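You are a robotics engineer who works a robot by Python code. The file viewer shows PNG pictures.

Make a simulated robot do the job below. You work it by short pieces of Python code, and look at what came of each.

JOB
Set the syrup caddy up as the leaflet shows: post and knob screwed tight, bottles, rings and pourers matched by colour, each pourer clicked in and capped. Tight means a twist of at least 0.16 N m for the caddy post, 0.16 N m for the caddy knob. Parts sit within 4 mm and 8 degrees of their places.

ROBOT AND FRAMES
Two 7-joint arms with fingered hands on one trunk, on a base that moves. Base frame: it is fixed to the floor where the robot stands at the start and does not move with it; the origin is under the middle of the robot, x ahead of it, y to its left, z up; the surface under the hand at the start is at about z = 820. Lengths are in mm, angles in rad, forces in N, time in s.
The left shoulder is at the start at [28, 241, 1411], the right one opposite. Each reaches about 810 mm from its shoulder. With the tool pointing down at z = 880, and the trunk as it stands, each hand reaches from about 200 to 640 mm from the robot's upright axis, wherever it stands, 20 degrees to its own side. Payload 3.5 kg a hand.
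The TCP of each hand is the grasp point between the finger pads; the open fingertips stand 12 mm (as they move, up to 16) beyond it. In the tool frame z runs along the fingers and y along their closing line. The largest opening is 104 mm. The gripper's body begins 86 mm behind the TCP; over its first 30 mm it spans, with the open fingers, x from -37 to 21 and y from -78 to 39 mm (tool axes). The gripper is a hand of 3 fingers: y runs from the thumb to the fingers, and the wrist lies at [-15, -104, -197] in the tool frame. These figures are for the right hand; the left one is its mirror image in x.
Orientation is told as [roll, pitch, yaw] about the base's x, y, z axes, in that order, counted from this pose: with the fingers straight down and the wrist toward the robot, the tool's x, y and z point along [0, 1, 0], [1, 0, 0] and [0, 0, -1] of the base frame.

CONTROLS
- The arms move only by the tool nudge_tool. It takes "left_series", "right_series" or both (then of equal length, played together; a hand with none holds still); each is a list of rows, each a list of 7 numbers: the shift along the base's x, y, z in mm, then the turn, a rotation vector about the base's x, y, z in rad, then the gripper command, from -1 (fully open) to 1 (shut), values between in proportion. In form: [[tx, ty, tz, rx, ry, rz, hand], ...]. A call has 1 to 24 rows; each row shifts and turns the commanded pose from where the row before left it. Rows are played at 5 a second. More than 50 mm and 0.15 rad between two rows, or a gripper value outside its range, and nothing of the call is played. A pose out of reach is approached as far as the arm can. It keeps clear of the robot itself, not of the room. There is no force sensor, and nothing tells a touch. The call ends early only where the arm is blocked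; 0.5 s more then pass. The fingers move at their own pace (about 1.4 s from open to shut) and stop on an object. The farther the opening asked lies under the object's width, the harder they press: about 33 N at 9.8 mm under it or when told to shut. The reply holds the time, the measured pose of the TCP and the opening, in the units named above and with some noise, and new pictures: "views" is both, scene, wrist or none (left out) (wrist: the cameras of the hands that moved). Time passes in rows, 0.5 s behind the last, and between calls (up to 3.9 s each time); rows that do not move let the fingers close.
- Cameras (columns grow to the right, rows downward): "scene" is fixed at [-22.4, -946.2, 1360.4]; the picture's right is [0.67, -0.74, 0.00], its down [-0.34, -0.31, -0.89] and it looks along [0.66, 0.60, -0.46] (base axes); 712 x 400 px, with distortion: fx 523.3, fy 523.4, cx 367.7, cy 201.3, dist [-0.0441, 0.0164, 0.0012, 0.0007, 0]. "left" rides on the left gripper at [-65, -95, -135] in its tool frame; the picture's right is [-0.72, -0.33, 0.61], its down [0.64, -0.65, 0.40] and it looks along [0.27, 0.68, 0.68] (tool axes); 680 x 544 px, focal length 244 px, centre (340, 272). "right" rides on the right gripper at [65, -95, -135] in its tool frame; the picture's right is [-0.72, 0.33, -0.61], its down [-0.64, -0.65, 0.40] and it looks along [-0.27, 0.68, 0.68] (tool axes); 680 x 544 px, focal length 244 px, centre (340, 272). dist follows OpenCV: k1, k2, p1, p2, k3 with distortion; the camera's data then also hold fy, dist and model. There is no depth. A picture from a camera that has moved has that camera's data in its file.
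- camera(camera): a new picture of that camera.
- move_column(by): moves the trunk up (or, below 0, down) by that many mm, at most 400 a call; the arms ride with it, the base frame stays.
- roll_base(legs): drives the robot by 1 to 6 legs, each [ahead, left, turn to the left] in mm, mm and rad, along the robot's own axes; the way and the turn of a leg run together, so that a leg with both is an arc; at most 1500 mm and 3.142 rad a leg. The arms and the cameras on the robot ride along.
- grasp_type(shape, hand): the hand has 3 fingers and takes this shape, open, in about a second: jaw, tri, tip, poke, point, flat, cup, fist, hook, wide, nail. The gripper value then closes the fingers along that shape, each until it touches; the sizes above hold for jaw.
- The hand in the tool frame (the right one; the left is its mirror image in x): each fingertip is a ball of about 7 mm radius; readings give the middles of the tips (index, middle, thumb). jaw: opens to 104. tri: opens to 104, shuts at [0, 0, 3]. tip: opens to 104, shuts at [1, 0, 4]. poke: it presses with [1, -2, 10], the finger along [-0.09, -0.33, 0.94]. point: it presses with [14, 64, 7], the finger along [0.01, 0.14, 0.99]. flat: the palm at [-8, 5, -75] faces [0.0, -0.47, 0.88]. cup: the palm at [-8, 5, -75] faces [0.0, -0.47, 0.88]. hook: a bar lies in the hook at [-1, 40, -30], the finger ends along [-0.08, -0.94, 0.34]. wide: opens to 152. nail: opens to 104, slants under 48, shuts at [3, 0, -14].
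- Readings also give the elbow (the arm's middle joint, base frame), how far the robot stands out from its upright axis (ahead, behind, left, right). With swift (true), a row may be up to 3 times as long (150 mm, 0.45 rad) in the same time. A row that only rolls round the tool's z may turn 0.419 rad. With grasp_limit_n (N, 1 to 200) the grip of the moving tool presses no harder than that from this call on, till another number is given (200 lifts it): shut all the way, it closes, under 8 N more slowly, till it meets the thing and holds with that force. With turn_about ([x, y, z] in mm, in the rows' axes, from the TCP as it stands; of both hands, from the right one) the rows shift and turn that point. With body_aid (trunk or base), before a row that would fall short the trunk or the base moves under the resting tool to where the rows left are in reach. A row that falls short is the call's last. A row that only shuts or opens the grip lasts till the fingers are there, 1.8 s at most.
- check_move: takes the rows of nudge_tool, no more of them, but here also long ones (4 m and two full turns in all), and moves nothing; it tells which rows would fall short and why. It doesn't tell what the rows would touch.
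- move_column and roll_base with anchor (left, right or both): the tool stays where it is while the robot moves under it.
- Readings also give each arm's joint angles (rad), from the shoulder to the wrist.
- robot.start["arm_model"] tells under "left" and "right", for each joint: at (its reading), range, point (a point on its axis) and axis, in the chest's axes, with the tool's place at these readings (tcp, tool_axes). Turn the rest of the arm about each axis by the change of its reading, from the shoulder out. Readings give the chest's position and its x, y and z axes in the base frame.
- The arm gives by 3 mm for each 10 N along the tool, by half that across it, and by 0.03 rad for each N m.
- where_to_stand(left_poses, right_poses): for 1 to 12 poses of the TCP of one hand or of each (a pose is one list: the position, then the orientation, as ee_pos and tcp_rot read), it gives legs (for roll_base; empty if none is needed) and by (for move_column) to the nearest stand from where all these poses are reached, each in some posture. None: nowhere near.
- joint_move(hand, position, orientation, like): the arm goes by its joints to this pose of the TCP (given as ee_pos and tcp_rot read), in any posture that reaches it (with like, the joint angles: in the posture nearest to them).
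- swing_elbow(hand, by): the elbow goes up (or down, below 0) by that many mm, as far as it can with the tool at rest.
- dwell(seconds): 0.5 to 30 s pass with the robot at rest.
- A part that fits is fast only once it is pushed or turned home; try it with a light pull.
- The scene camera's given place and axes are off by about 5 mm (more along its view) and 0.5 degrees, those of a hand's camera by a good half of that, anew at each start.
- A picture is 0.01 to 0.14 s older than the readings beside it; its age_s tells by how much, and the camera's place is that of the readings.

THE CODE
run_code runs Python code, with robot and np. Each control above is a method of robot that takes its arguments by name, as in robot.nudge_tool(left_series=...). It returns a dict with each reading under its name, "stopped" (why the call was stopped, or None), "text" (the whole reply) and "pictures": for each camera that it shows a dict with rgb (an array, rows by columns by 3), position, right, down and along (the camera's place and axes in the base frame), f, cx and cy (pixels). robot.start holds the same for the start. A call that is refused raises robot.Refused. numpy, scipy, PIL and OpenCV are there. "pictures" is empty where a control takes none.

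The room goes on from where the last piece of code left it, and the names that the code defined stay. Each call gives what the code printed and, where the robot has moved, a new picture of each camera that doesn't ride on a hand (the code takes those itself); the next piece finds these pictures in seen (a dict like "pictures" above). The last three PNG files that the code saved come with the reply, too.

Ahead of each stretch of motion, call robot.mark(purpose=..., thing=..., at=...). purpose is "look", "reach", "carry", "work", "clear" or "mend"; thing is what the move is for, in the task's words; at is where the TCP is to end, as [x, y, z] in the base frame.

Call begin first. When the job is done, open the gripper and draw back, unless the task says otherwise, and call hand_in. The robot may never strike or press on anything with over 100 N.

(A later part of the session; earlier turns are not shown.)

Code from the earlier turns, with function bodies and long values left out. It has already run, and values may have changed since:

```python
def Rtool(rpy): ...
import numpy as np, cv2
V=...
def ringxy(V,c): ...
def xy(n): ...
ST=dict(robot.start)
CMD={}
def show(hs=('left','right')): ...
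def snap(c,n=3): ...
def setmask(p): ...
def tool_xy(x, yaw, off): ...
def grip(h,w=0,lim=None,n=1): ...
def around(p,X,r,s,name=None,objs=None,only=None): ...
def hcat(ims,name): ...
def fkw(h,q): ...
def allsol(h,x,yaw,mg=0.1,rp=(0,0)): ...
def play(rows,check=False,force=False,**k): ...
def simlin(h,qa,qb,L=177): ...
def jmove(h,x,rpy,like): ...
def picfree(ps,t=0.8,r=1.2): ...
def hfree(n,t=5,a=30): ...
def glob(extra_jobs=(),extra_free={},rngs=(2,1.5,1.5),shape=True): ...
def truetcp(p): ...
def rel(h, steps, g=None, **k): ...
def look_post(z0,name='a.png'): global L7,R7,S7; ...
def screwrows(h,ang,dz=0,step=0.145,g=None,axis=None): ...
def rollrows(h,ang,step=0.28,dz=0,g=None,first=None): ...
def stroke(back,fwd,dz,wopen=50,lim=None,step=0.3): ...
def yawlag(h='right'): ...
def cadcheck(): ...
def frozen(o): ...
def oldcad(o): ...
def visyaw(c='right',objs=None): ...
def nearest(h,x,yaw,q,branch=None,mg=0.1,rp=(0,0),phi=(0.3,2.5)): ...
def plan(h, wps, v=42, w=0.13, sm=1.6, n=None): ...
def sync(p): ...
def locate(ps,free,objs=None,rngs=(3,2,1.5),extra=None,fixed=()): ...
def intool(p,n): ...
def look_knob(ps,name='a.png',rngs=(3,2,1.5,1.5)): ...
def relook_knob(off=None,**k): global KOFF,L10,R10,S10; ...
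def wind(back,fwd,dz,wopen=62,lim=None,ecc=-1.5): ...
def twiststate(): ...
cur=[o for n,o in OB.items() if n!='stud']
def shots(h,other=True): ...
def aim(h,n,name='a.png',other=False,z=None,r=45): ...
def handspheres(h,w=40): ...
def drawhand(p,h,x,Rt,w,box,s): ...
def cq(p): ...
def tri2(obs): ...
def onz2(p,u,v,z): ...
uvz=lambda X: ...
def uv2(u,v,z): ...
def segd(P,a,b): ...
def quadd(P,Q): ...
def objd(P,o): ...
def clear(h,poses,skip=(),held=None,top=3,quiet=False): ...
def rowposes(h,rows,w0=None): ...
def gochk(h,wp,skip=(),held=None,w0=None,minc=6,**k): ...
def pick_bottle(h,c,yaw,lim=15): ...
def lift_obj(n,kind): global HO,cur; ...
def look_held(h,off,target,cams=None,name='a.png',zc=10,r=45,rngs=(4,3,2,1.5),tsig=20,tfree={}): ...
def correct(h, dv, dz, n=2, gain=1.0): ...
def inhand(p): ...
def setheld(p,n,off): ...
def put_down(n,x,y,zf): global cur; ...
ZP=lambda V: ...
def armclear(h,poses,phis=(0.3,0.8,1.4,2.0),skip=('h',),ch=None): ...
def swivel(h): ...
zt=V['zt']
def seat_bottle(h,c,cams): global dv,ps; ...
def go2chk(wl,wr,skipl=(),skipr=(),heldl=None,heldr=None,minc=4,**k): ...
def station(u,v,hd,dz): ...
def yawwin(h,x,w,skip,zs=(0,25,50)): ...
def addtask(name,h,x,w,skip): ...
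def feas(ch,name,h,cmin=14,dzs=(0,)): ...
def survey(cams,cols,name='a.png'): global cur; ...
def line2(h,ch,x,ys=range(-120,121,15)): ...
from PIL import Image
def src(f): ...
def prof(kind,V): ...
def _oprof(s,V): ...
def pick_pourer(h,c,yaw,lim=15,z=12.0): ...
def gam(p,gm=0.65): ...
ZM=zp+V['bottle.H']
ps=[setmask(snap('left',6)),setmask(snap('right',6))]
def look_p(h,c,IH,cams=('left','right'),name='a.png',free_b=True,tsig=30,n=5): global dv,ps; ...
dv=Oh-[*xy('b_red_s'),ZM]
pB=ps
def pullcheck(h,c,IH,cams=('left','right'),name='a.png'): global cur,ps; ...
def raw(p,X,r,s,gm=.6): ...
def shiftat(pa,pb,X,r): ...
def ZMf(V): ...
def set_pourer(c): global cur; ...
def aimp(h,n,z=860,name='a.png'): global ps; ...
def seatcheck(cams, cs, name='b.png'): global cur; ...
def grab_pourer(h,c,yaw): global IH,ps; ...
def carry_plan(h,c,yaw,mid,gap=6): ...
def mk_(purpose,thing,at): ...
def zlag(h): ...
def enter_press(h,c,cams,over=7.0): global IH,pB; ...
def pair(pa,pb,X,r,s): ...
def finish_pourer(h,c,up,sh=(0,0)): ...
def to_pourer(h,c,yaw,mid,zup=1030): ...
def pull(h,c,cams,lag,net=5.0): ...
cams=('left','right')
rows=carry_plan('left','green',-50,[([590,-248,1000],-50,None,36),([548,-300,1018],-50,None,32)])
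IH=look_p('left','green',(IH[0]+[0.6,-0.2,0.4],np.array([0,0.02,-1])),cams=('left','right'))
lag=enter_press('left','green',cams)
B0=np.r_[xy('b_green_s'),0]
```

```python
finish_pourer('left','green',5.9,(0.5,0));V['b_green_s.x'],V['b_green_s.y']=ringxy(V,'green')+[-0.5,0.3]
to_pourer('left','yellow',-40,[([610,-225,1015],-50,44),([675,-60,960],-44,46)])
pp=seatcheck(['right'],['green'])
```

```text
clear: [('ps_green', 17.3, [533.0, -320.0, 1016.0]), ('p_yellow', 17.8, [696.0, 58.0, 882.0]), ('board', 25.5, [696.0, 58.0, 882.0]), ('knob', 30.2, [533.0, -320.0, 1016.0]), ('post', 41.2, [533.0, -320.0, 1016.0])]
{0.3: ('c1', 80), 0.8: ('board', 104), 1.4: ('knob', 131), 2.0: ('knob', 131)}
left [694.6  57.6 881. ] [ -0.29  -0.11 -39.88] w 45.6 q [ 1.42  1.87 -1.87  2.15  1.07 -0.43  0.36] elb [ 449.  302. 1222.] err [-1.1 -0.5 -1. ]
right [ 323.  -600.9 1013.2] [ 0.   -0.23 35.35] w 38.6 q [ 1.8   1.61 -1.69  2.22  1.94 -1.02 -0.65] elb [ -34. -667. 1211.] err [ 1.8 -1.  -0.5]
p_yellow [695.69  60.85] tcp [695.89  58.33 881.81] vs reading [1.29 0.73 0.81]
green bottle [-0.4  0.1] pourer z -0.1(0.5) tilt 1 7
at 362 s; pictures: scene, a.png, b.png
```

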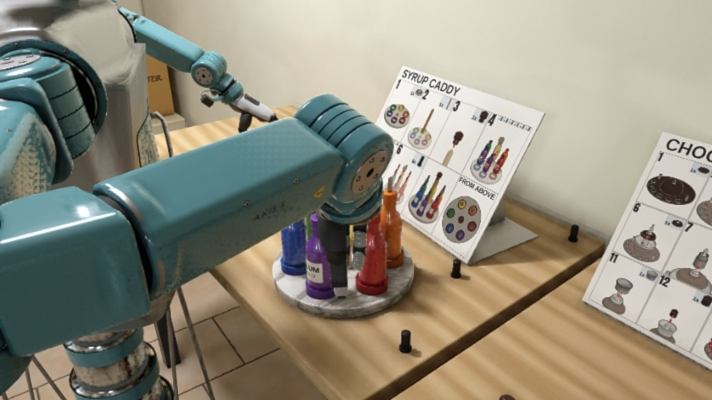

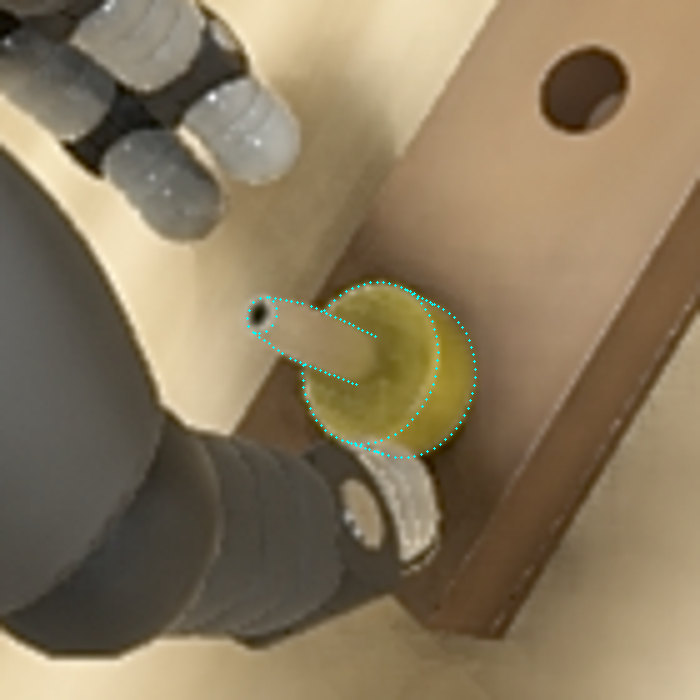

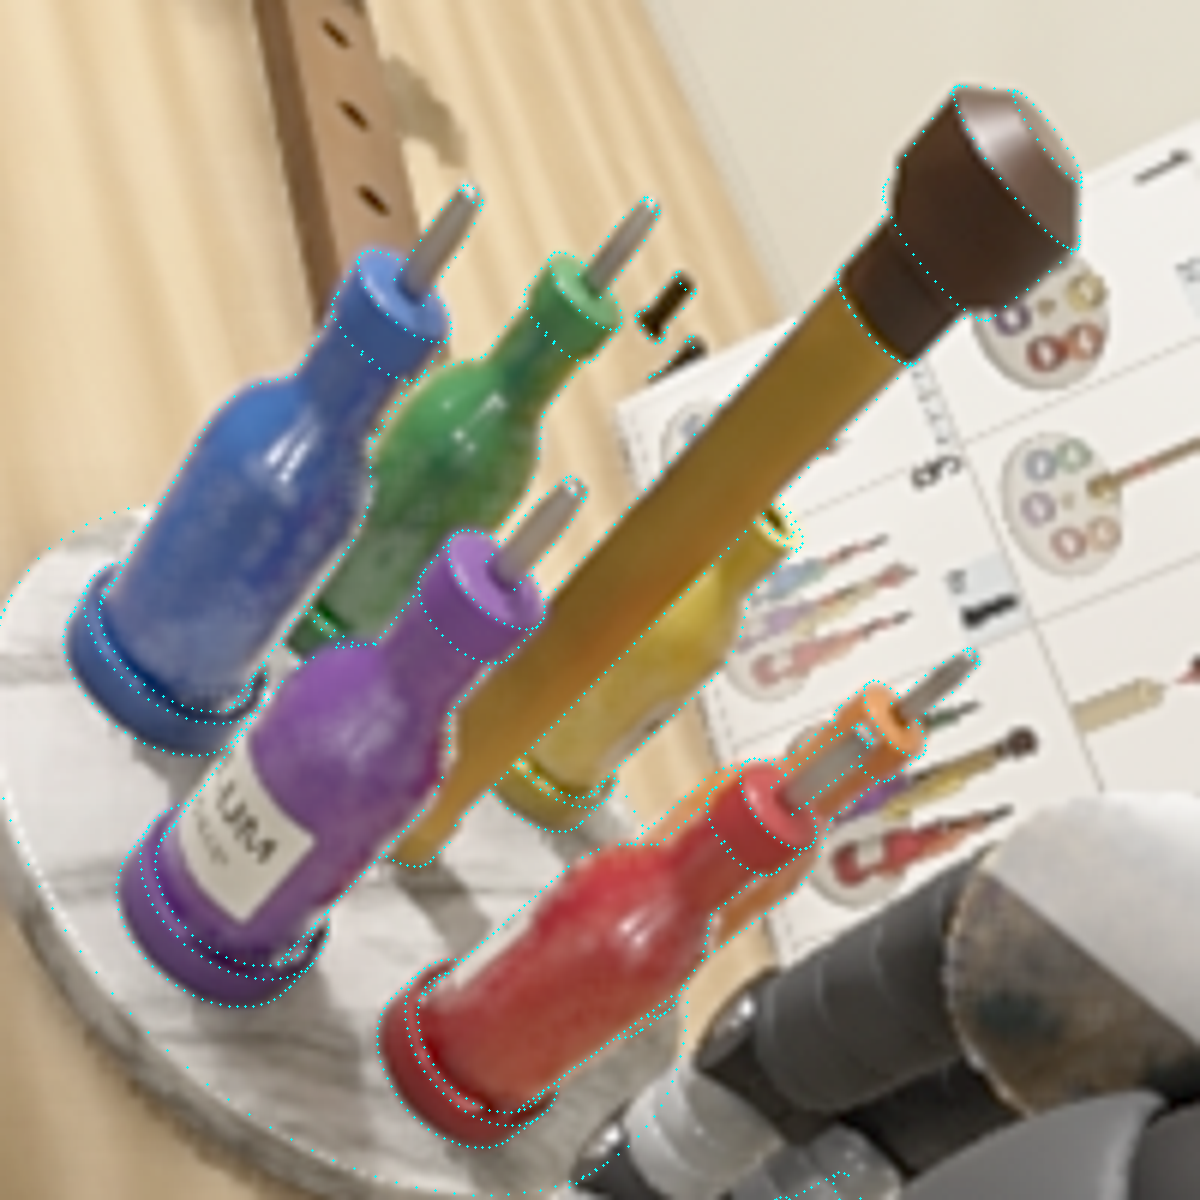

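```python
grab_pourer('left','yellow',-40)
rows=carry_plan('left','yellow',-70,[([660,-140,985],-55,None),([612,-325,1018],-68,None)])
```

```text
clear: [('table', 25.6, [695.0, 59.0, 857.0]), ('c2', 166.7, [695.0, 59.0, 857.0]), ('c3', 184.1, [695.0, 59.0, 857.0])]
17.5 [[-6.5, 13.1, 4.8], [11.1, 15.5, 3.9], [-0.3, -16.3, 3.3]]
left [692.   59.3 858.2] [ -0.29  -0.11 -39.88] w 17.5 q [ 1.42  1.82 -1.96  2.11  0.94 -0.37  0.47] elb [ 463.  298. 1215.] err [-3.49  0.24  1.24]
right [ 323.  -600.9 1013.1] [ 0.   -0.23 35.35] w 38.6 q [ 1.8   1.61 -1.69  2.22  1.94 -1.02 -0.65] elb [ -34. -667. 1211.] err [ 1.8 -1.  -0.6]
in tool [ 2.3  -1.64 10.78] [-0.22  0.38 -0.39]
18 rows; first [[0.0, 0.0, 2.6], [0.0, 0.0, 14.7], [-0.0, -0.3, 35.6], [-2.5, -14.0, 55.0], [-8.3, -46.9, 70.0]]
clear: [('board', 16.5, [695.0, 59.0, 892.0]), ('knob', 41.0, [589.0, -378.0, 996.0]), ('table', 41.5, [695.0, 59.0, 892.0]), ('ps_orange', 43.3, [589.0, -378.0, 996.0]), ('b_orange_s', 49.1, [589.0, -378.0, 996.0]), ('ps_green', 50.3, [589.0, -378.0, 996.0])]
every row is in reach
left fingertips at the last pose, as now bent (base frame): [[587.0, -394.0, 994.0], [604.0, -390.0, 994.0], [583.0, -364.0, 995.0]]
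{0.3: ('board', 99), 0.8: ('knob', 114), 1.4: ('knob', 114), 2.0: ('knob', 114)}
at 364 s; pictures: scene, a.png
```

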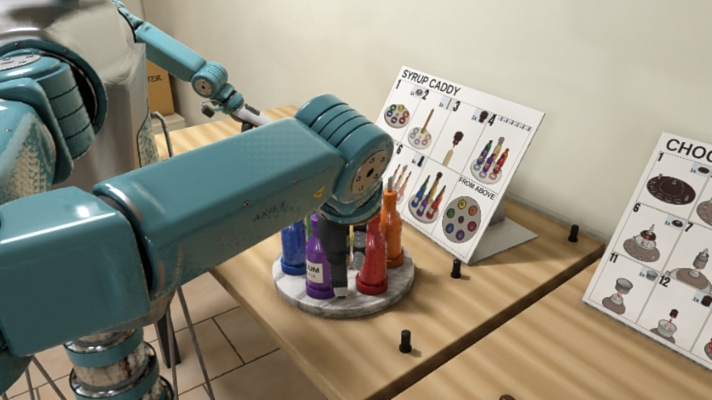

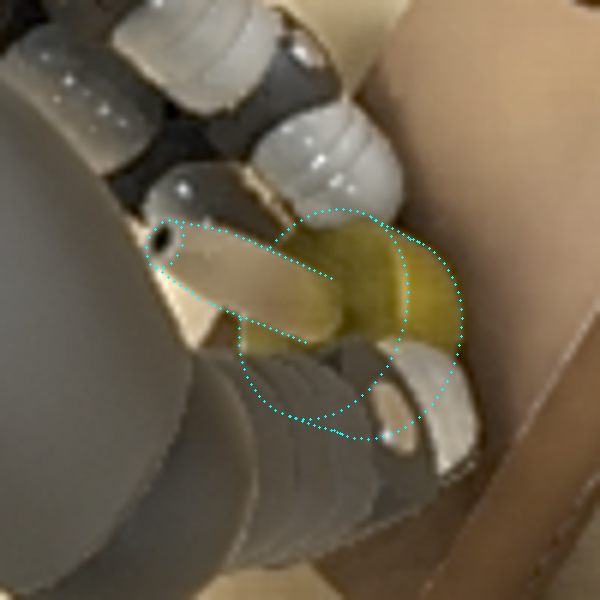

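```python
mk_('carry','yellow pourer',[*xy('b_yellow_s'),978])
play({'left':rows});show();print(ST['left_fingertips'])
IH=look_p('left','yellow',(IH[0]+[0.6,-0.2,0.5],np.array([0,0.02,-1])),cams=('left','right'))
```

```text
left [ 588.4 -379.7  998.9] [  0.11  -0.06 -69.96] w 16.4 q [ 1.64  0.54 -1.56  1.99  1.04 -1.12  0.87] elb [ 655.  -12. 1196.] err [-0.98 -1.8   2.61]
right [ 323.  -600.8 1013.2] [ 0.   -0.23 35.35] w 38.6 q [ 1.8   1.61 -1.68  2.22  1.94 -1.03 -0.65] elb [ -34. -667. 1210.] err [ 1.8 -0.9 -0.5]
[[-6.5, 13.1, 4.8], [11.1, 15.5, 3.9], [-0.3, -16.3, 3.3]]
origin [ 2.77 -3.68 20.33] tip [ 2.66 -3.56  7.25] tilt 9 8 sd [0.32 0.33 0.39] in hand [ 3.37 -1.32 11.63] [ 0.01  0.02 -1.  ] bottle [-1.2   0.68] tcp-cmd [ 0.87 -2.54  2.18]
at 368 s; pictures: scene, a.png
```

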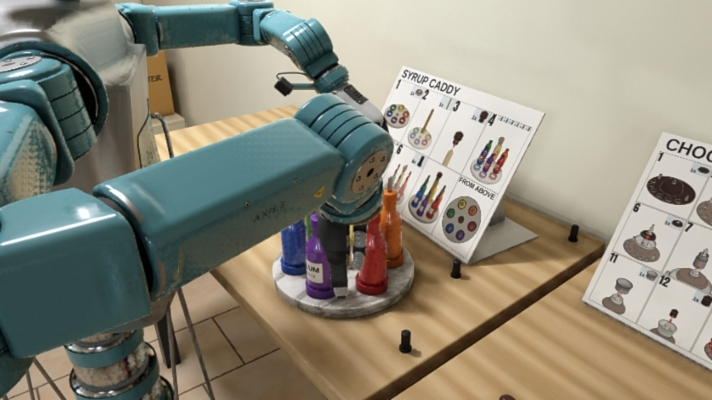

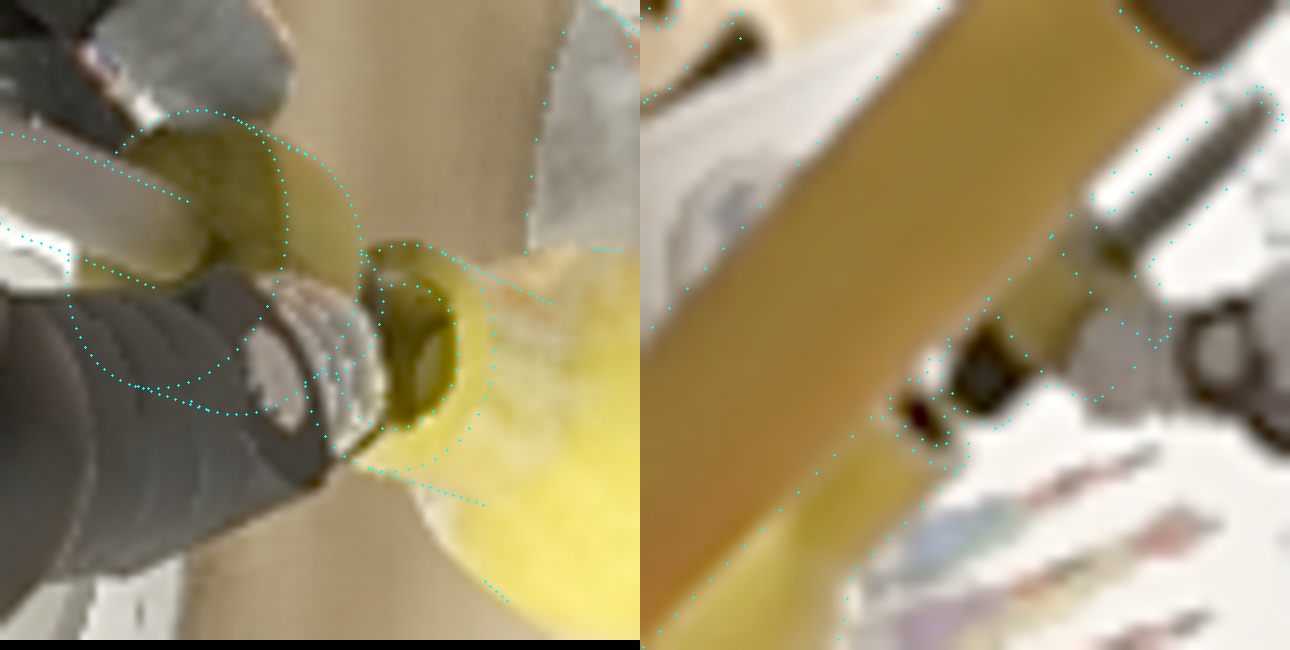

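```python
rel('left',correct('left',dv,-3.5,2,0.5));IH=look_p('left','yellow',IH,cams=cams,name='d.png')
if np.hypot(*dv[:2])<1.8:
    lag=enter_press('left','yellow',cams)
    if lag: pull('left','yellow',cams,7.0,5.0)
show()
```

```text
origin [-1.29  1.   15.34] tip [-1.57  1.02  2.26] tilt 2 22 sd [0.32 0.31 0.46] in hand [ 3.08 -1.58 11.67] [ 0.02  0.01 -1.  ] bottle [-1.14  0.84] tcp-cmd [ 0.08 -1.56  0.74]
origin [0.14 0.33 9.11] tip [ 0.05  0.17 -3.97] tilt -12 7 sd [0.38 0.38 0.47] in hand [ 3.02 -1.68 11.43] [ 0.03  0.01 -1.  ] bottle [-1.66  1.04] tcp-cmd [-0.22 -1.07  1.11]
entry lag 0.9
press lag 6.6 [[-5.5, 13.4, 4.4], [11.2, 14.4, 4.1], [-0.5, -16.2, 3.2]]
origin [ 1.87 -1.    0.15] tip [  1.66  -1.25 -12.93] tilt -19 16 sd [0.42 0.42 0.54] in hand [ 2.82 -2.11 10.12] [ 0.04  0.01 -1.  ] bottle [-2.92  1.58] tcp-cmd [ 0.56 -2.14  8.17]
pourer up 4.5(0.6) bottle up 3.8(0.9) bottle xy [-3.33  2.74] tilt 2 1 in hand [ 2.81 -2.45 11.34]
left [ 585.1 -374.5  983.9] [  0.97  -0.8  -69.79] w 17.4 q [ 1.6   0.56 -1.58  2.02  0.97 -1.12  0.9 ] elb [ 651.   -9. 1186.] err [-2.56  0.66  1.79]
right [ 323.  -600.9 1013.3] [ 0.   -0.23 35.35] w 38.6 q [ 1.8   1.61 -1.68  2.22  1.94 -1.03 -0.65] elb [ -34. -667. 1210.] err [ 1.8 -1.  -0.4]
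at 373 s; pictures: scene, a.png, b.png, c.png
```

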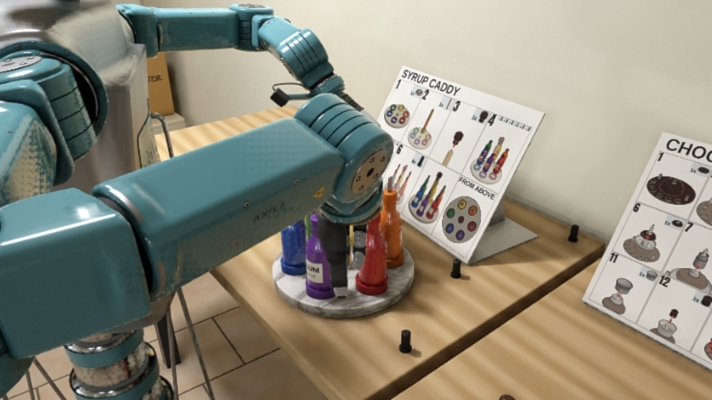

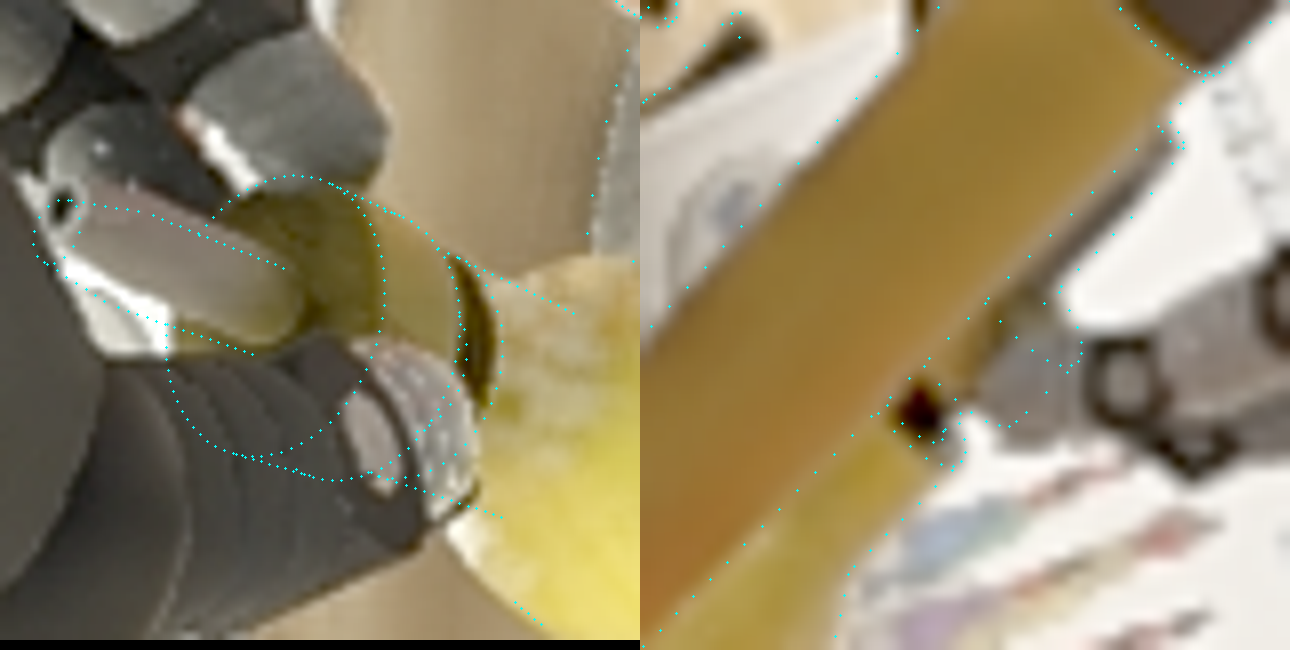

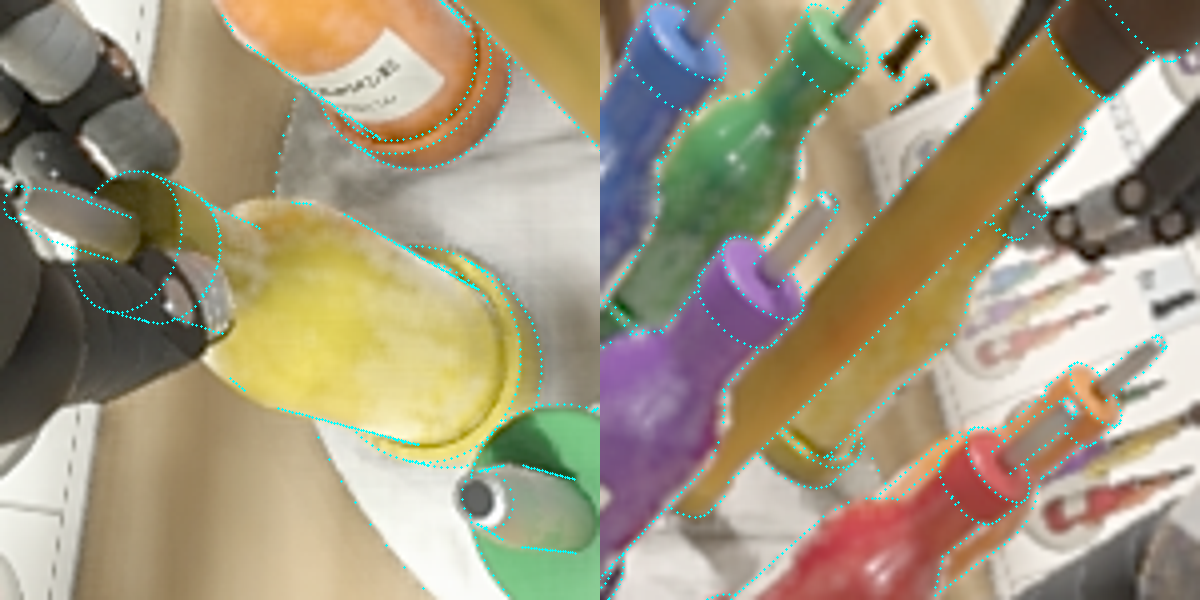

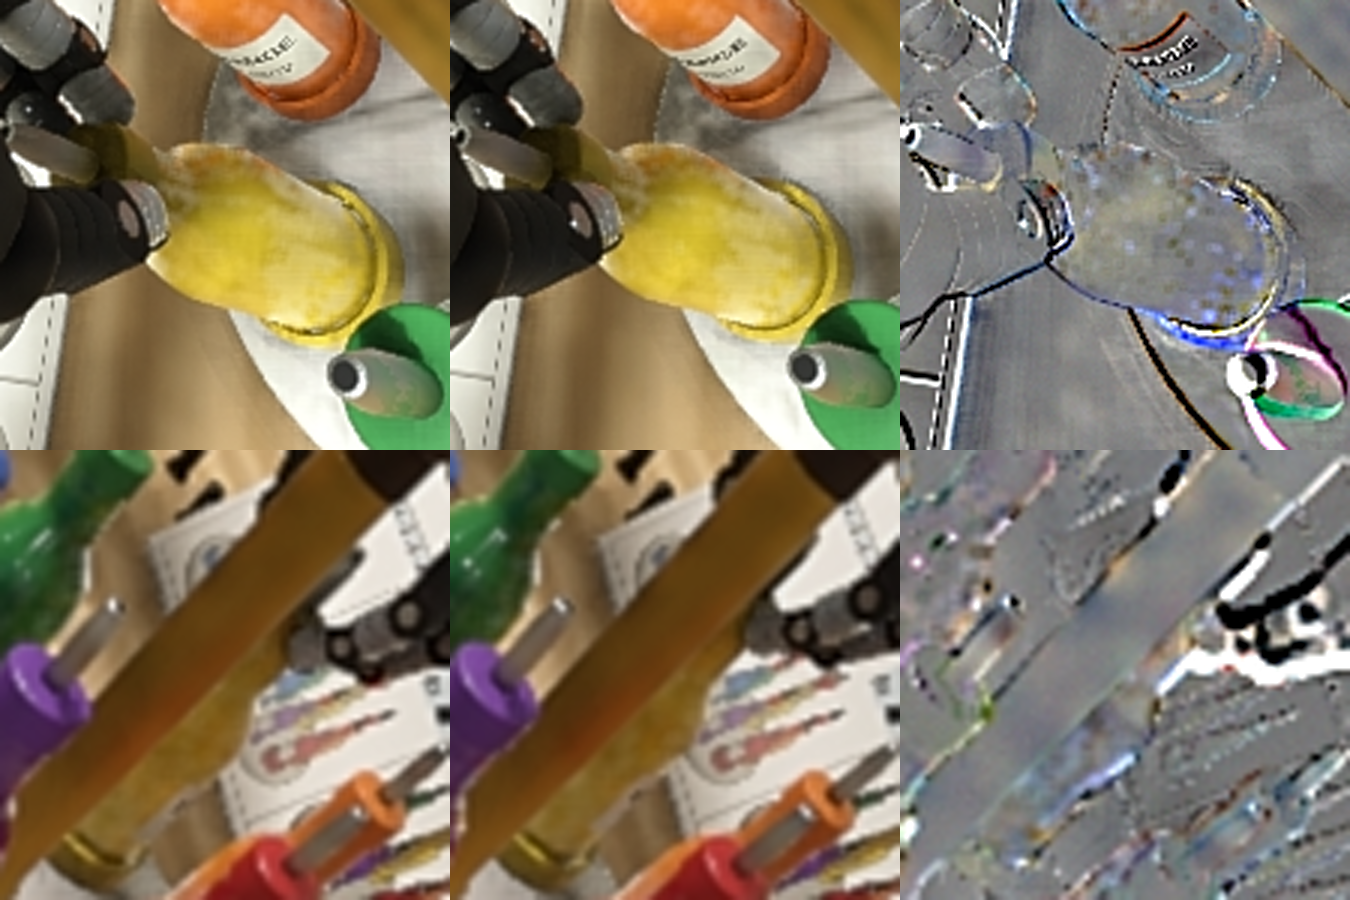

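```python
finish_pourer('left','yellow',4.8,(1.5,-1.5));V['b_yellow_s.x'],V['b_yellow_s.y']=ringxy(V,'yellow')+[-1,0.8]
def cap_plan(h,n,yaw,mid,zup=1030,wup=40,rp=(0,0)):
    x0=CMD[h][0];sx=1 if h=='right' else -1;g=tool_xy(xy(n),yaw,[-2*sx,-1.0])
    wp=([([x0[0],x0[1],zup],None,wup,26)] if zup else [])+mid+[([*g,895],[*rp,yaw],36),([*g,873],[*rp,yaw],36,20)]
    rows=plan(h,wp);P_=rowposes(h,rows);res=clear(h,P_[4:],top=6);print(len(rows),armclear(h,P_[::2]),play({h:rows},True))
    clear(h,[(np.r_[g,845],Rtool(np.deg2rad([*rp,yaw])),32)],skip=(n,));return rows,g
rows,g=cap_plan('left','c3',-15,[([660,-250,1020],-55,38),([790,-125,945],-22,36)])
```

```text
clear: [('ps_yellow', 16.5, [603.0, -352.0, 1026.0]), ('c3', 17.7, [849.0, -123.0, 873.0]), ('leaflet', 18.8, [829.0, -124.0, 910.0]), ('c2', 36.7, [849.0, -123.0, 873.0]), ('table', 41.6, [849.0, -123.0, 873.0]), ('b_yellow_s', 41.7, [592.0, -372.0, 1016.0])]
15 {0.3: ('board', 97), 0.8: ('knob', 103), 1.4: ('knob', 103), 2.0: ('knob', 103)} every row is in reach
left fingertips at the last pose, as now bent (base frame): [[872.0, -137.0, 870.0], [877.0, -121.0, 870.0], [821.0, -117.0, 871.0]]
clear: [('table', 13.6, [849.0, -123.0, 845.0]), ('leaflet', 22.5, [849.0, -123.0, 845.0]), ('c2', 31.9, [849.0, -123.0, 845.0])]
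at 375 s; pictures: scene
```

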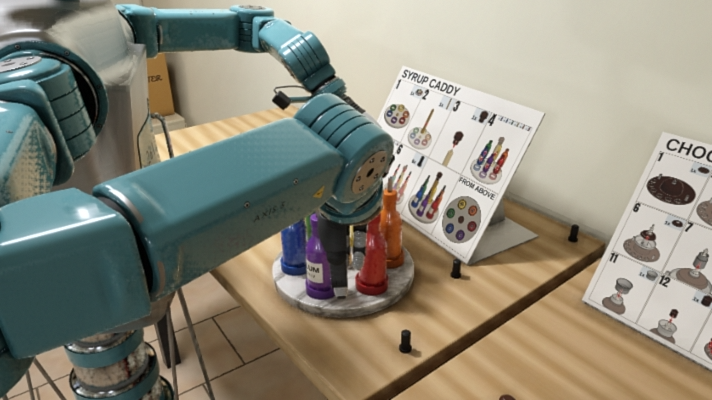

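```python
mk_('reach','cap',[*g,845]);play({'left':rows});show()
ps=[setmask(snap('left',5))]
fr={'c3.x':1.5,'c3.y':1.5,'c2.x':1.5,'c2.y':1.5,'cap.R':.4,'cap.r':.4,'cap.H':.6}
sd=locate(ps,fr,rngs=(4,3,2,1.5));print({k:(round(V[k],2),round(float(sd[k]),2)) for k in fr});sync(ps[0]);print(CMD['left'][0]-ST['left_ee_pos'],CMD['left'][0])
hcat([around(gam(ps[0],.5),xy('c3')+[838],45,8),around(gam(ps[0],.5),xy('c2')+[838],30,12)],'a.png')
Image.fromarray(gam(ps[0],.7)['rgb']).save('c.png')
pp=seatcheck(['right'],['yellow'])
```

```text
left [ 848.  -123.7  876. ] [ -0.11  -0.06 -14.78] w 37.6 q [ 1.41  1.07 -1.64  1.66  0.77 -0.93  1.19] elb [ 618.  147. 1162.] err [-1.09 -0.34  3.  ]
right [ 323.  -600.9 1013.1] [ 0.   -0.23 35.35] w 38.6 q [ 1.81  1.61 -1.68  2.22  1.94 -1.03 -0.64] elb [ -33. -669. 1209.] err [ 1.8 -1.  -0.6]
{'c3.x': (848.79, 0.83), 'c3.y': (-121.35, 0.75), 'c2.x': (869.56, 1.5), 'c2.y': (-72.56, 1.5), 'cap.R': (9.38, 0.16), 'cap.r': (7.01, 0.12), 'cap.H': (32.01, 0.42)}
[ 2.36  1.2  -1.17] [ 850.36 -122.5   874.83]
yellow bottle [-0.6 -0. ] pourer z 0.3(0.6) tilt 1 2
at 379 s; pictures: scene, a.png, c.png, b.png
```

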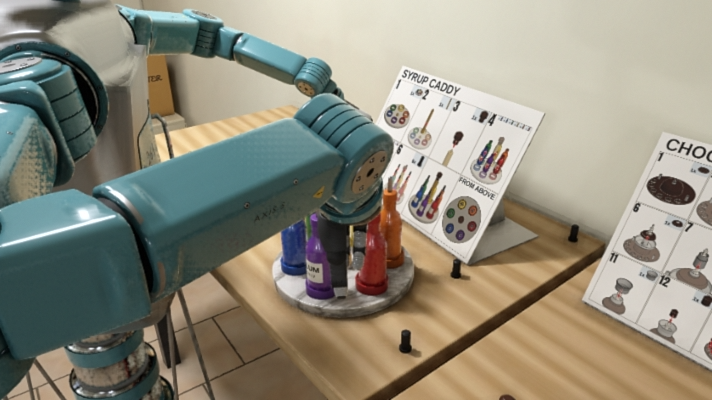

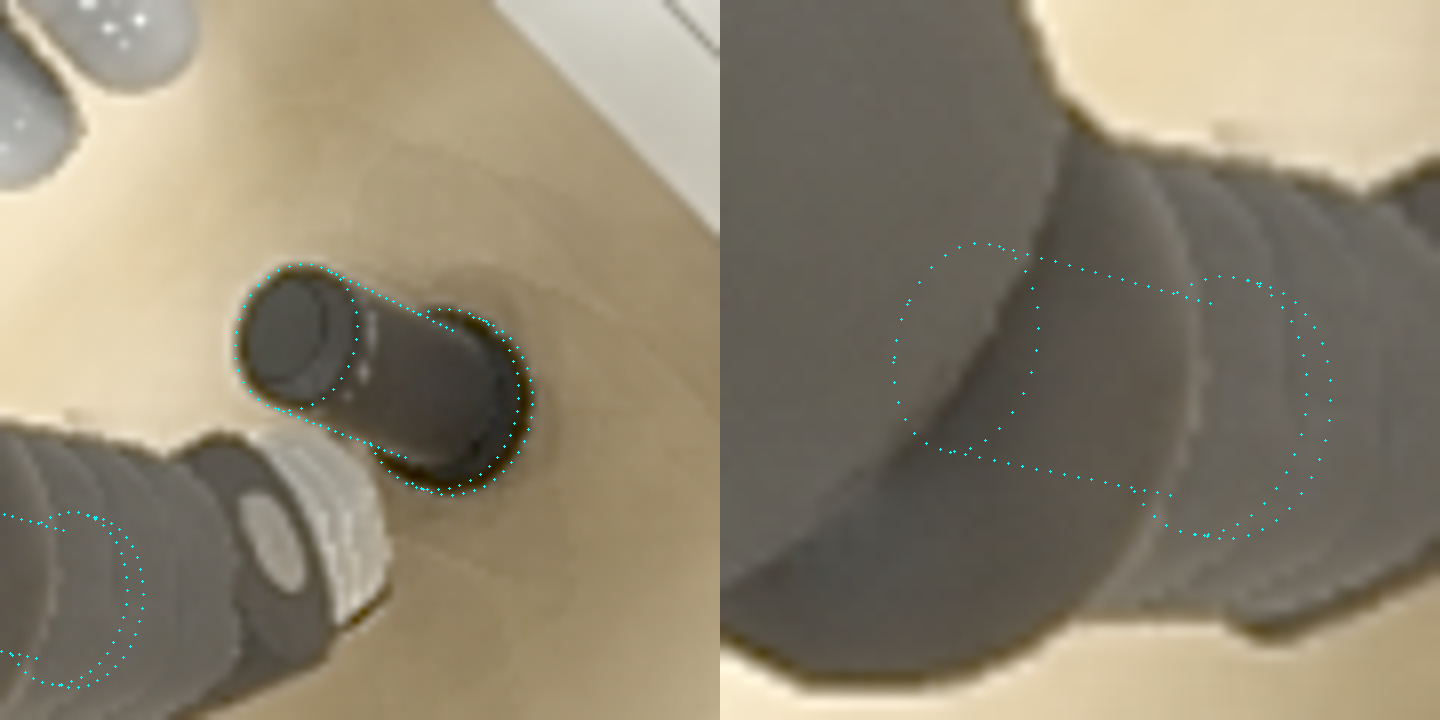

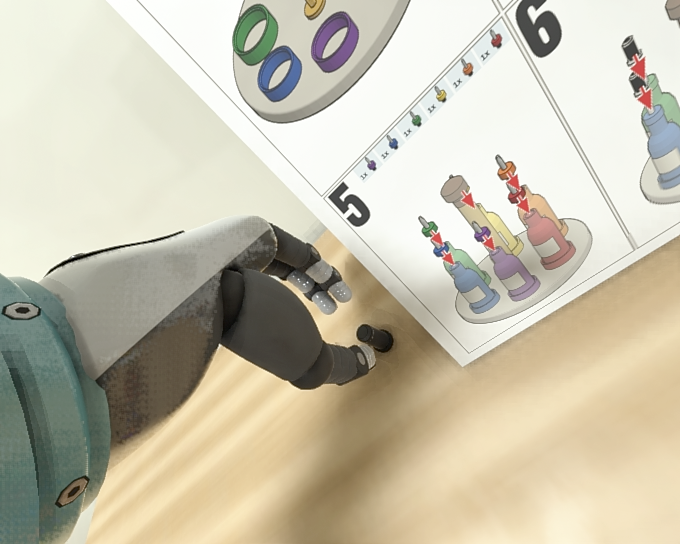

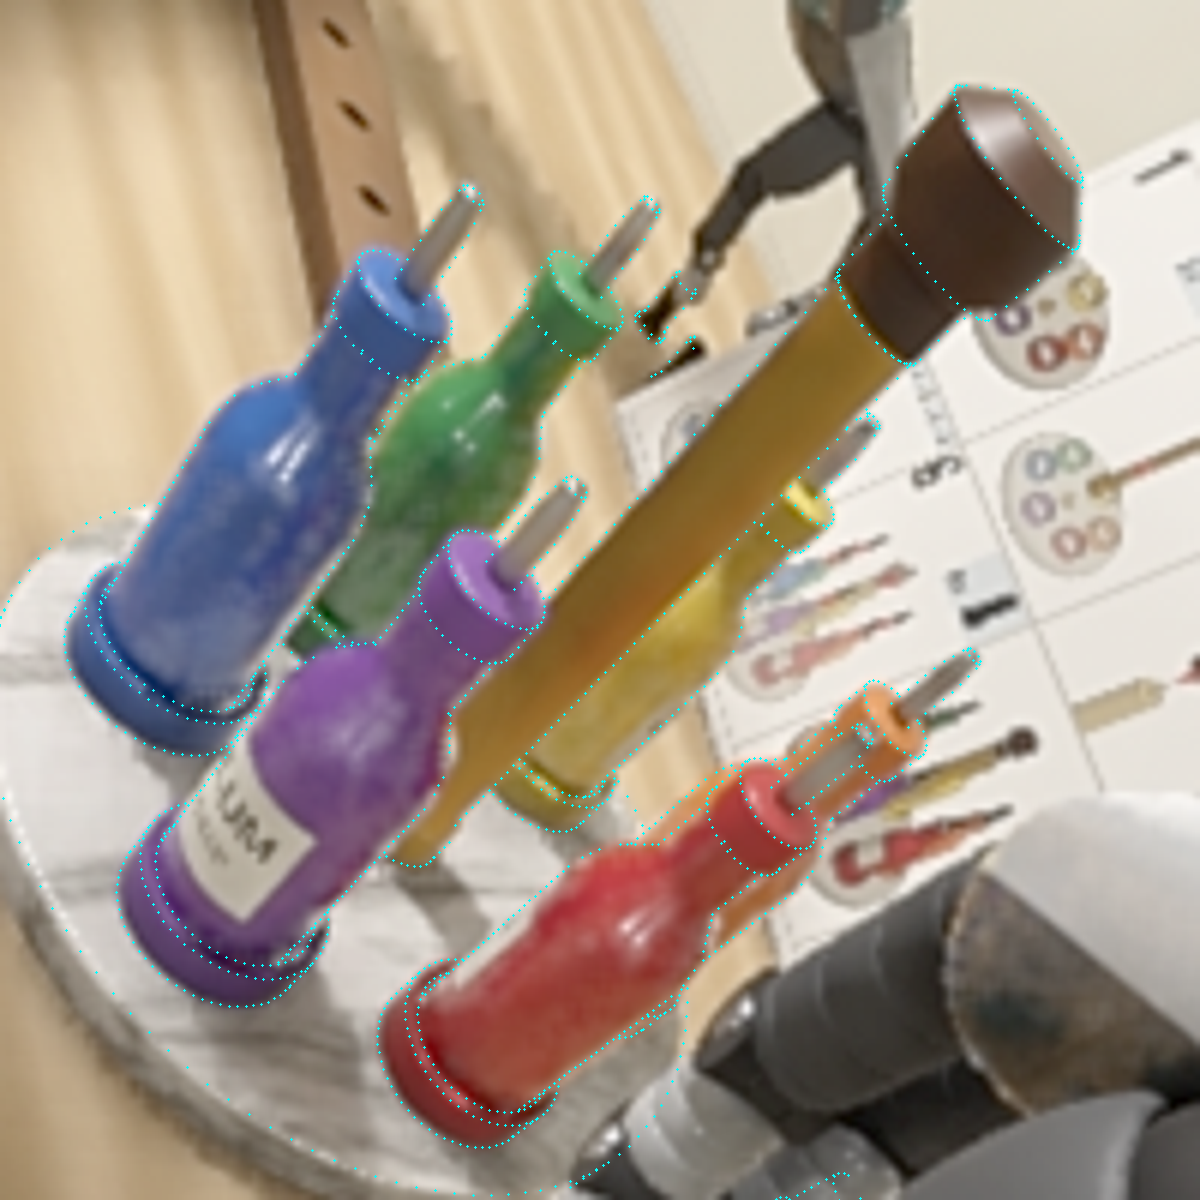

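```python
V.update({'cap.hc':28.5,'cap.rt':4.6})
_prof1=prof
def prof(kind,V):
    if kind=='cap':
        g=lambda k:V['cap.'+k]
        return [(0,0,0),(g('R'),0,1),(g('R'),g('h'),1),(g('r'),g('h')+1,0),(g('r'),g('hc'),0),(g('rt'),g('H'),1),(0,g('H'),0)]
    return _prof1(kind,V)
fr={'c3.x':1.,'c3.y':1.,'cap.R':.4,'cap.r':.4,'cap.H':.8,'cap.hc':2,'cap.rt':1,'cap.h':1}
sd=locate(ps,fr,rngs=(2,1.5,1.5));print({k:(round(V[k],2),round(float(sd[k]),2)) for k in fr});sync(ps[0])
hcat([around(gam(ps[0],.5),xy('c3')+[838],25,14)],'b.png')
def grab_cap(h,n,yaw,lim=10,z=23.,rp=(0,0)):
    global ps,IH
    sx=1 if h=='right' else -1;Rt=Rtool(np.deg2rad([*rp,yaw]));x=np.r_[xy(n),zt+z-3.7]-Rt@[-2.2*sx,0.5,3.7]
    gochk(h,[(x+[0,0,14],[*rp,yaw],33,14),(x,[*rp,yaw],28,12)],skip=(n,),minc=2)
    grip(h,0,lim);show();print(ST[h+'_fingertips'])
    ps=[setmask(snap(h,4))];locate(ps,{},objs=[o for o in cur if o.name!=n]);lift_obj(n,'cap')
    sd=locate(ps,{'h.x':2.,'h.y':2.,'h.a':50,'h.b':50},rngs=(4,3,2,1.5));IH=inhand(ps[0]);print('in tool',IH[0],IH[1].round(3),truetcp(ps[0])[0]-CMD[h][0]);sync(ps[0])
    hcat([around(gam(ps[0],.5),xy(n)+[838],45,7)],'a.png')
grab_cap('left','c3',-15)
```

```text
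{'c3.x': (848.91, 0.71), 'c3.y': (-121.33, 0.66), 'cap.R': (9.53, 0.15), 'cap.r': (6.99, 0.14), 'cap.H': (32.41, 0.52), 'cap.hc': (29.79, 1.28), 'cap.rt': (5.49, 0.3), 'cap.h': (2.35, 0.71)}
clear: [('table', 12.5, [848.0, -123.0, 844.0]), ('leaflet', 20.3, [848.0, -123.0, 859.0]), ('c2', 31.0, [848.0, -123.0, 846.0])]
left [ 845.8 -123.4  842.8] [ -0.11  -0.11 -14.78] w 6.1 q [ 1.34  1.04 -1.64  1.61  0.7  -0.88  1.24] elb [ 618.  140. 1145.] err [-2.05 -0.08 -1.06]
right [ 323.  -600.9 1013.1] [ 0.   -0.23 35.35] w 38.6 q [ 1.81  1.61 -1.68  2.22  1.94 -1.03 -0.64] elb [ -33. -669. 1209.] err [ 1.8 -1.  -0.6]
[[-5.8, 8.3, 3.2], [10.9, 9.1, 3.9], [-0.1, -12.0, 2.7]]
in tool [ 2.7  -0.85 23.06] [-0.03  0.01 -1.  ] [ 1.01 -1.17  0.07]
at 381 s; pictures: scene, b.png, a.png
```

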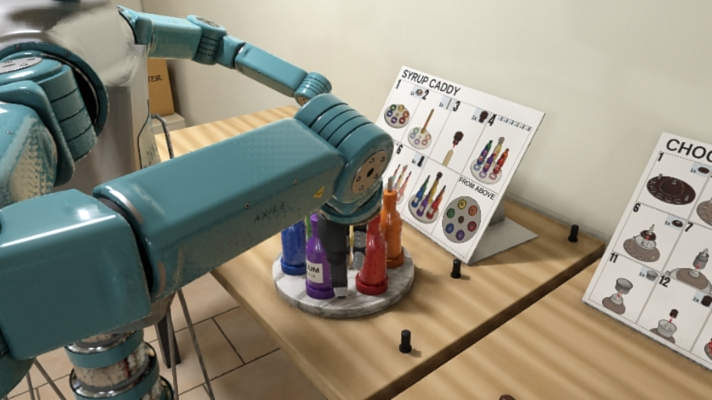

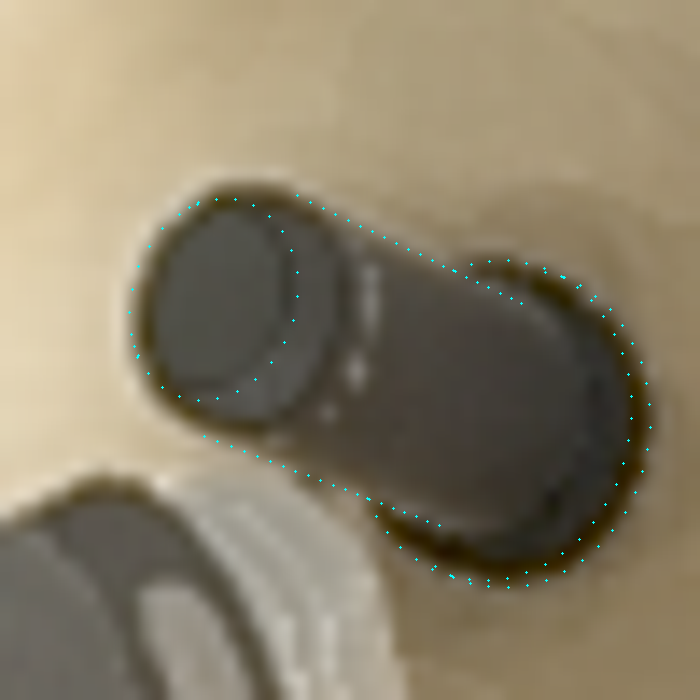

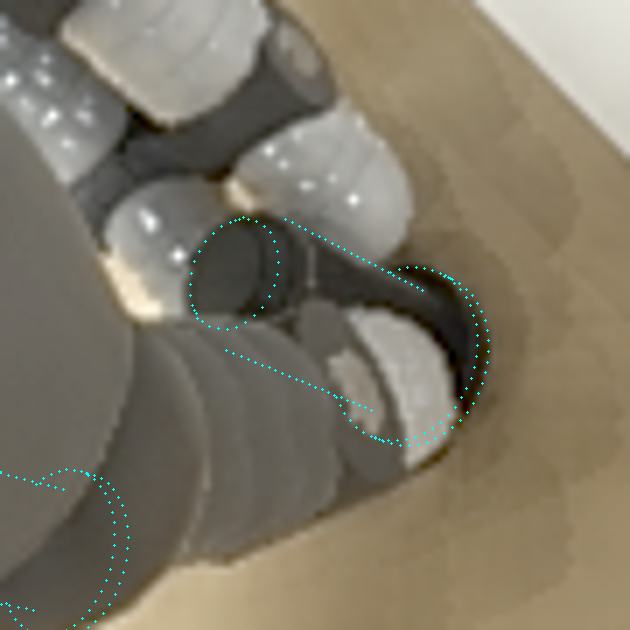

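```python
ZS=ZM+V['pourer.H'];ZC=ZM+V['pourer.h'];print(ZS,ZC)
def cap_carry(h,c,yaw,mid,gap=6,lift=40):
    x0=CMD[h][0];g=tool_xy(xy('b_%s_s'%c),yaw,IH[0][:2]);zh=ZS+gap+IH[0][2]
    wp=([([x0[0],x0[1],x0[2]+lift],None,None,20)] if lift else [])+mid+[([*g,zh+14],yaw,None,32),([*g,zh],yaw,None,12)]
    rows=plan(h,wp);P_=rowposes(h,rows,12);print(len(rows),'rows')
    clear(h,P_[3:-6],skip=('h',),held=('cap',IH[0][2]),top=6);clear(h,P_[-6:],skip=('h','ps_'+c),held=('cap',IH[0][2]),top=3);print(play({h:rows},True));print(armclear(h,P_[::2]));return rows
rows=cap_carry('left','yellow',-60,[([785,-122,950],-22,None),([655,-265,1045],-50,None)],lift=25)
```

```text
1004.8635120690592 977.8296473462034
16 rows
clear: [('leaflet', 17.6, [845.0, -124.0, 869.0]), ('table', 21.8, [845.0, -124.0, 869.0]), ('ps_yellow', 26.6, [605.0, -350.0, 1047.0]), ('c2', 34.2, [845.0, -124.0, 869.0]), ('leafbase', 38.5, [845.0, -124.0, 869.0]), ('b_yellow_s', 56.5, [605.0, -350.0, 1047.0])]
clear: [('b_yellow_s', 41.0, [589.0, -377.0, 1034.0]), ('knob', 48.6, [589.0, -377.0, 1038.0]), ('post', 56.8, [589.0, -377.0, 1034.0])]
every row is in reach
left fingertips at the last pose, as now bent (base frame): [[584.0, -388.0, 1030.0], [599.0, -380.0, 1030.0], [579.0, -367.0, 1031.0]]
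{0.3: ('board', 97), 0.8: ('leaflet', 115), 1.4: ('leaflet', 115), 2.0: ('leaflet', 115)}
at 381 s; pictures: scene
```

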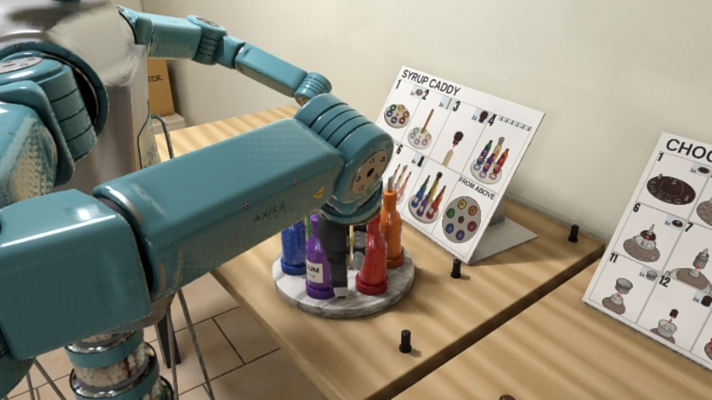

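```python
def look_c(h,c,IH,cams=('left','right'),name='a.png',tsig=30,n=5,free_b=True):
    global ps,dv
    bn='b_%s_s'%c
    ps=[setmask(snap(k,n)) if k!='scene' else snap(k,n) for k in cams]
    locate(ps,{},objs=[o for o in cur if o.name not in('h',)])
    setheld(ps[0],'h',IH)
    fr=hfree('h',1.0,tsig)
    if free_b: fr.update({bn+'.x':1.,bn+'.y':1.})
    sd=locate(ps,fr,rngs=(3,2,1.5,1.5))
    T_=np.array([*xy(bn),ZC]);dv=np.array([V['h.x'],V['h.y'],V['h.z']])-T_;ih=inhand(ps[0])
    print('cap-seat',dv,'over tip %.1f'%(dv[2]-(ZS-ZC)),'tilt %.0f %.0f'%(V['h.a'],V['h.b']),'sd',np.array([sd['h.x'],sd['h.y'],sd['h.z']]),'in hand',ih[0],ih[1].round(3),'bottle',np.array(xy(bn))-ringxy(V,c),'tcp-cmd',truetcp(ps[0])[0]-CMD[h][0])
    X=T_+[0,0,dv[2]/2+12]
    hcat([around(gam(p,.55),X,45,7) if p['cam']==h else around(gam(p,.55),X,26,12) for p in ps],name);return ih
mk_('carry','cap',[*xy('b_yellow_s'),1001])
play({'left':rows});show();print(ST['left_fingertips'])
IH=look_c('left','yellow',IH)
```

```text
left [ 585.3 -376.8 1032.4] [  0.06   0.23 -59.7 ] w 4.9 q [ 1.7   0.51 -1.52  2.03  1.04 -1.29  1.08] elb [ 649.  -19. 1216.] err [-3.66  0.41 -1.52]
right [ 322.9 -600.9 1013.2] [ 0.   -0.23 35.35] w 38.6 q [ 1.8   1.61 -1.69  2.22  1.94 -1.02 -0.65] elb [ -36. -668. 1211.] err [ 1.7 -1.  -0.5]
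[[-5.7, 7.3, 3.8], [10.9, 9.1, 3.9], [-0.1, -12.0, 2.7]]
cap-seat [-2.24 -0.25 31.42] over tip 4.4 tilt 17 -13 sd [0.37 0.26 0.51] in hand [ 3.19 -0.71 22.38] [-0.02  0.01 -1.  ] bottle [0.45 0.25] tcp-cmd [-1.66 -0.07 -2.28]
at 385 s; pictures: scene, a.png
```

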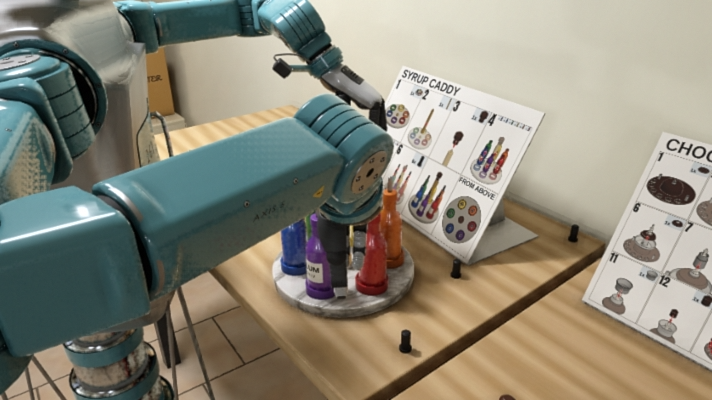

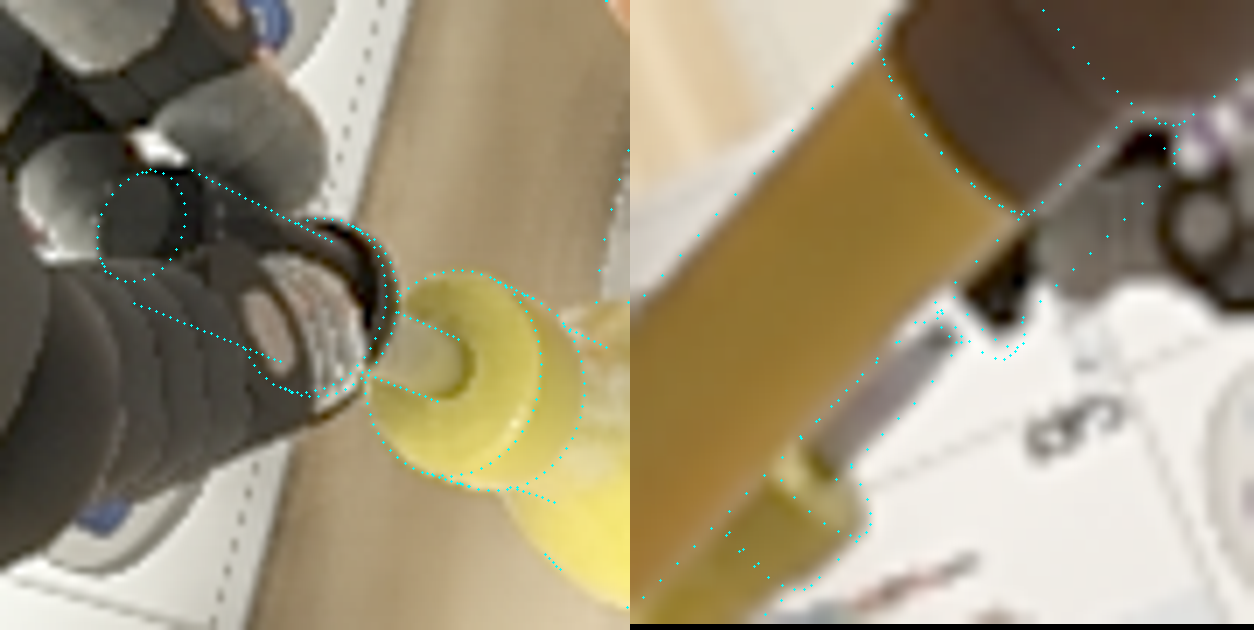

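```python
l0=zlag('left');ih0=IH
rel('left',correct('left',dv,-2,2,0.5)+[(0,0,-2.5),(0,0,-3),(0,0,-3)]);show();print(zlag('left')-l0,ST['left_fingertips'])
IH=look_c('left','yellow',IH)
```

```text
left [ 589.1 -376.3 1024.3] [ -0.74  -0.34 -60.05] w 4.9 q [ 1.68  0.53 -1.52  2.03  1.02 -1.26  1.08] elb [ 652.  -15. 1210.] err [-2.24  0.48  0.85]
right [ 323.  -600.8 1013.1] [ 0.   -0.23 35.35] w 38.6 q [ 1.8   1.61 -1.69  2.22  1.94 -1.02 -0.65] elb [ -36. -668. 1211.] err [ 1.8 -0.9 -0.6]
2.3680755248226433 [[-5.7, 7.3, 3.8], [10.9, 9.1, 3.9], [-0.1, -12.0, 2.7]]
cap-seat [-0.14  0.46 23.5 ] over tip -3.5 tilt 0 -12 sd [0.36 0.26 0.47] in hand [ 3.09 -0.92 21.87] [-0.03  0.   -1.  ] bottle [0.28 0.35] tcp-cmd [-1.79  0.5  -0.2 ]
at 386 s; pictures: scene, a.png
```

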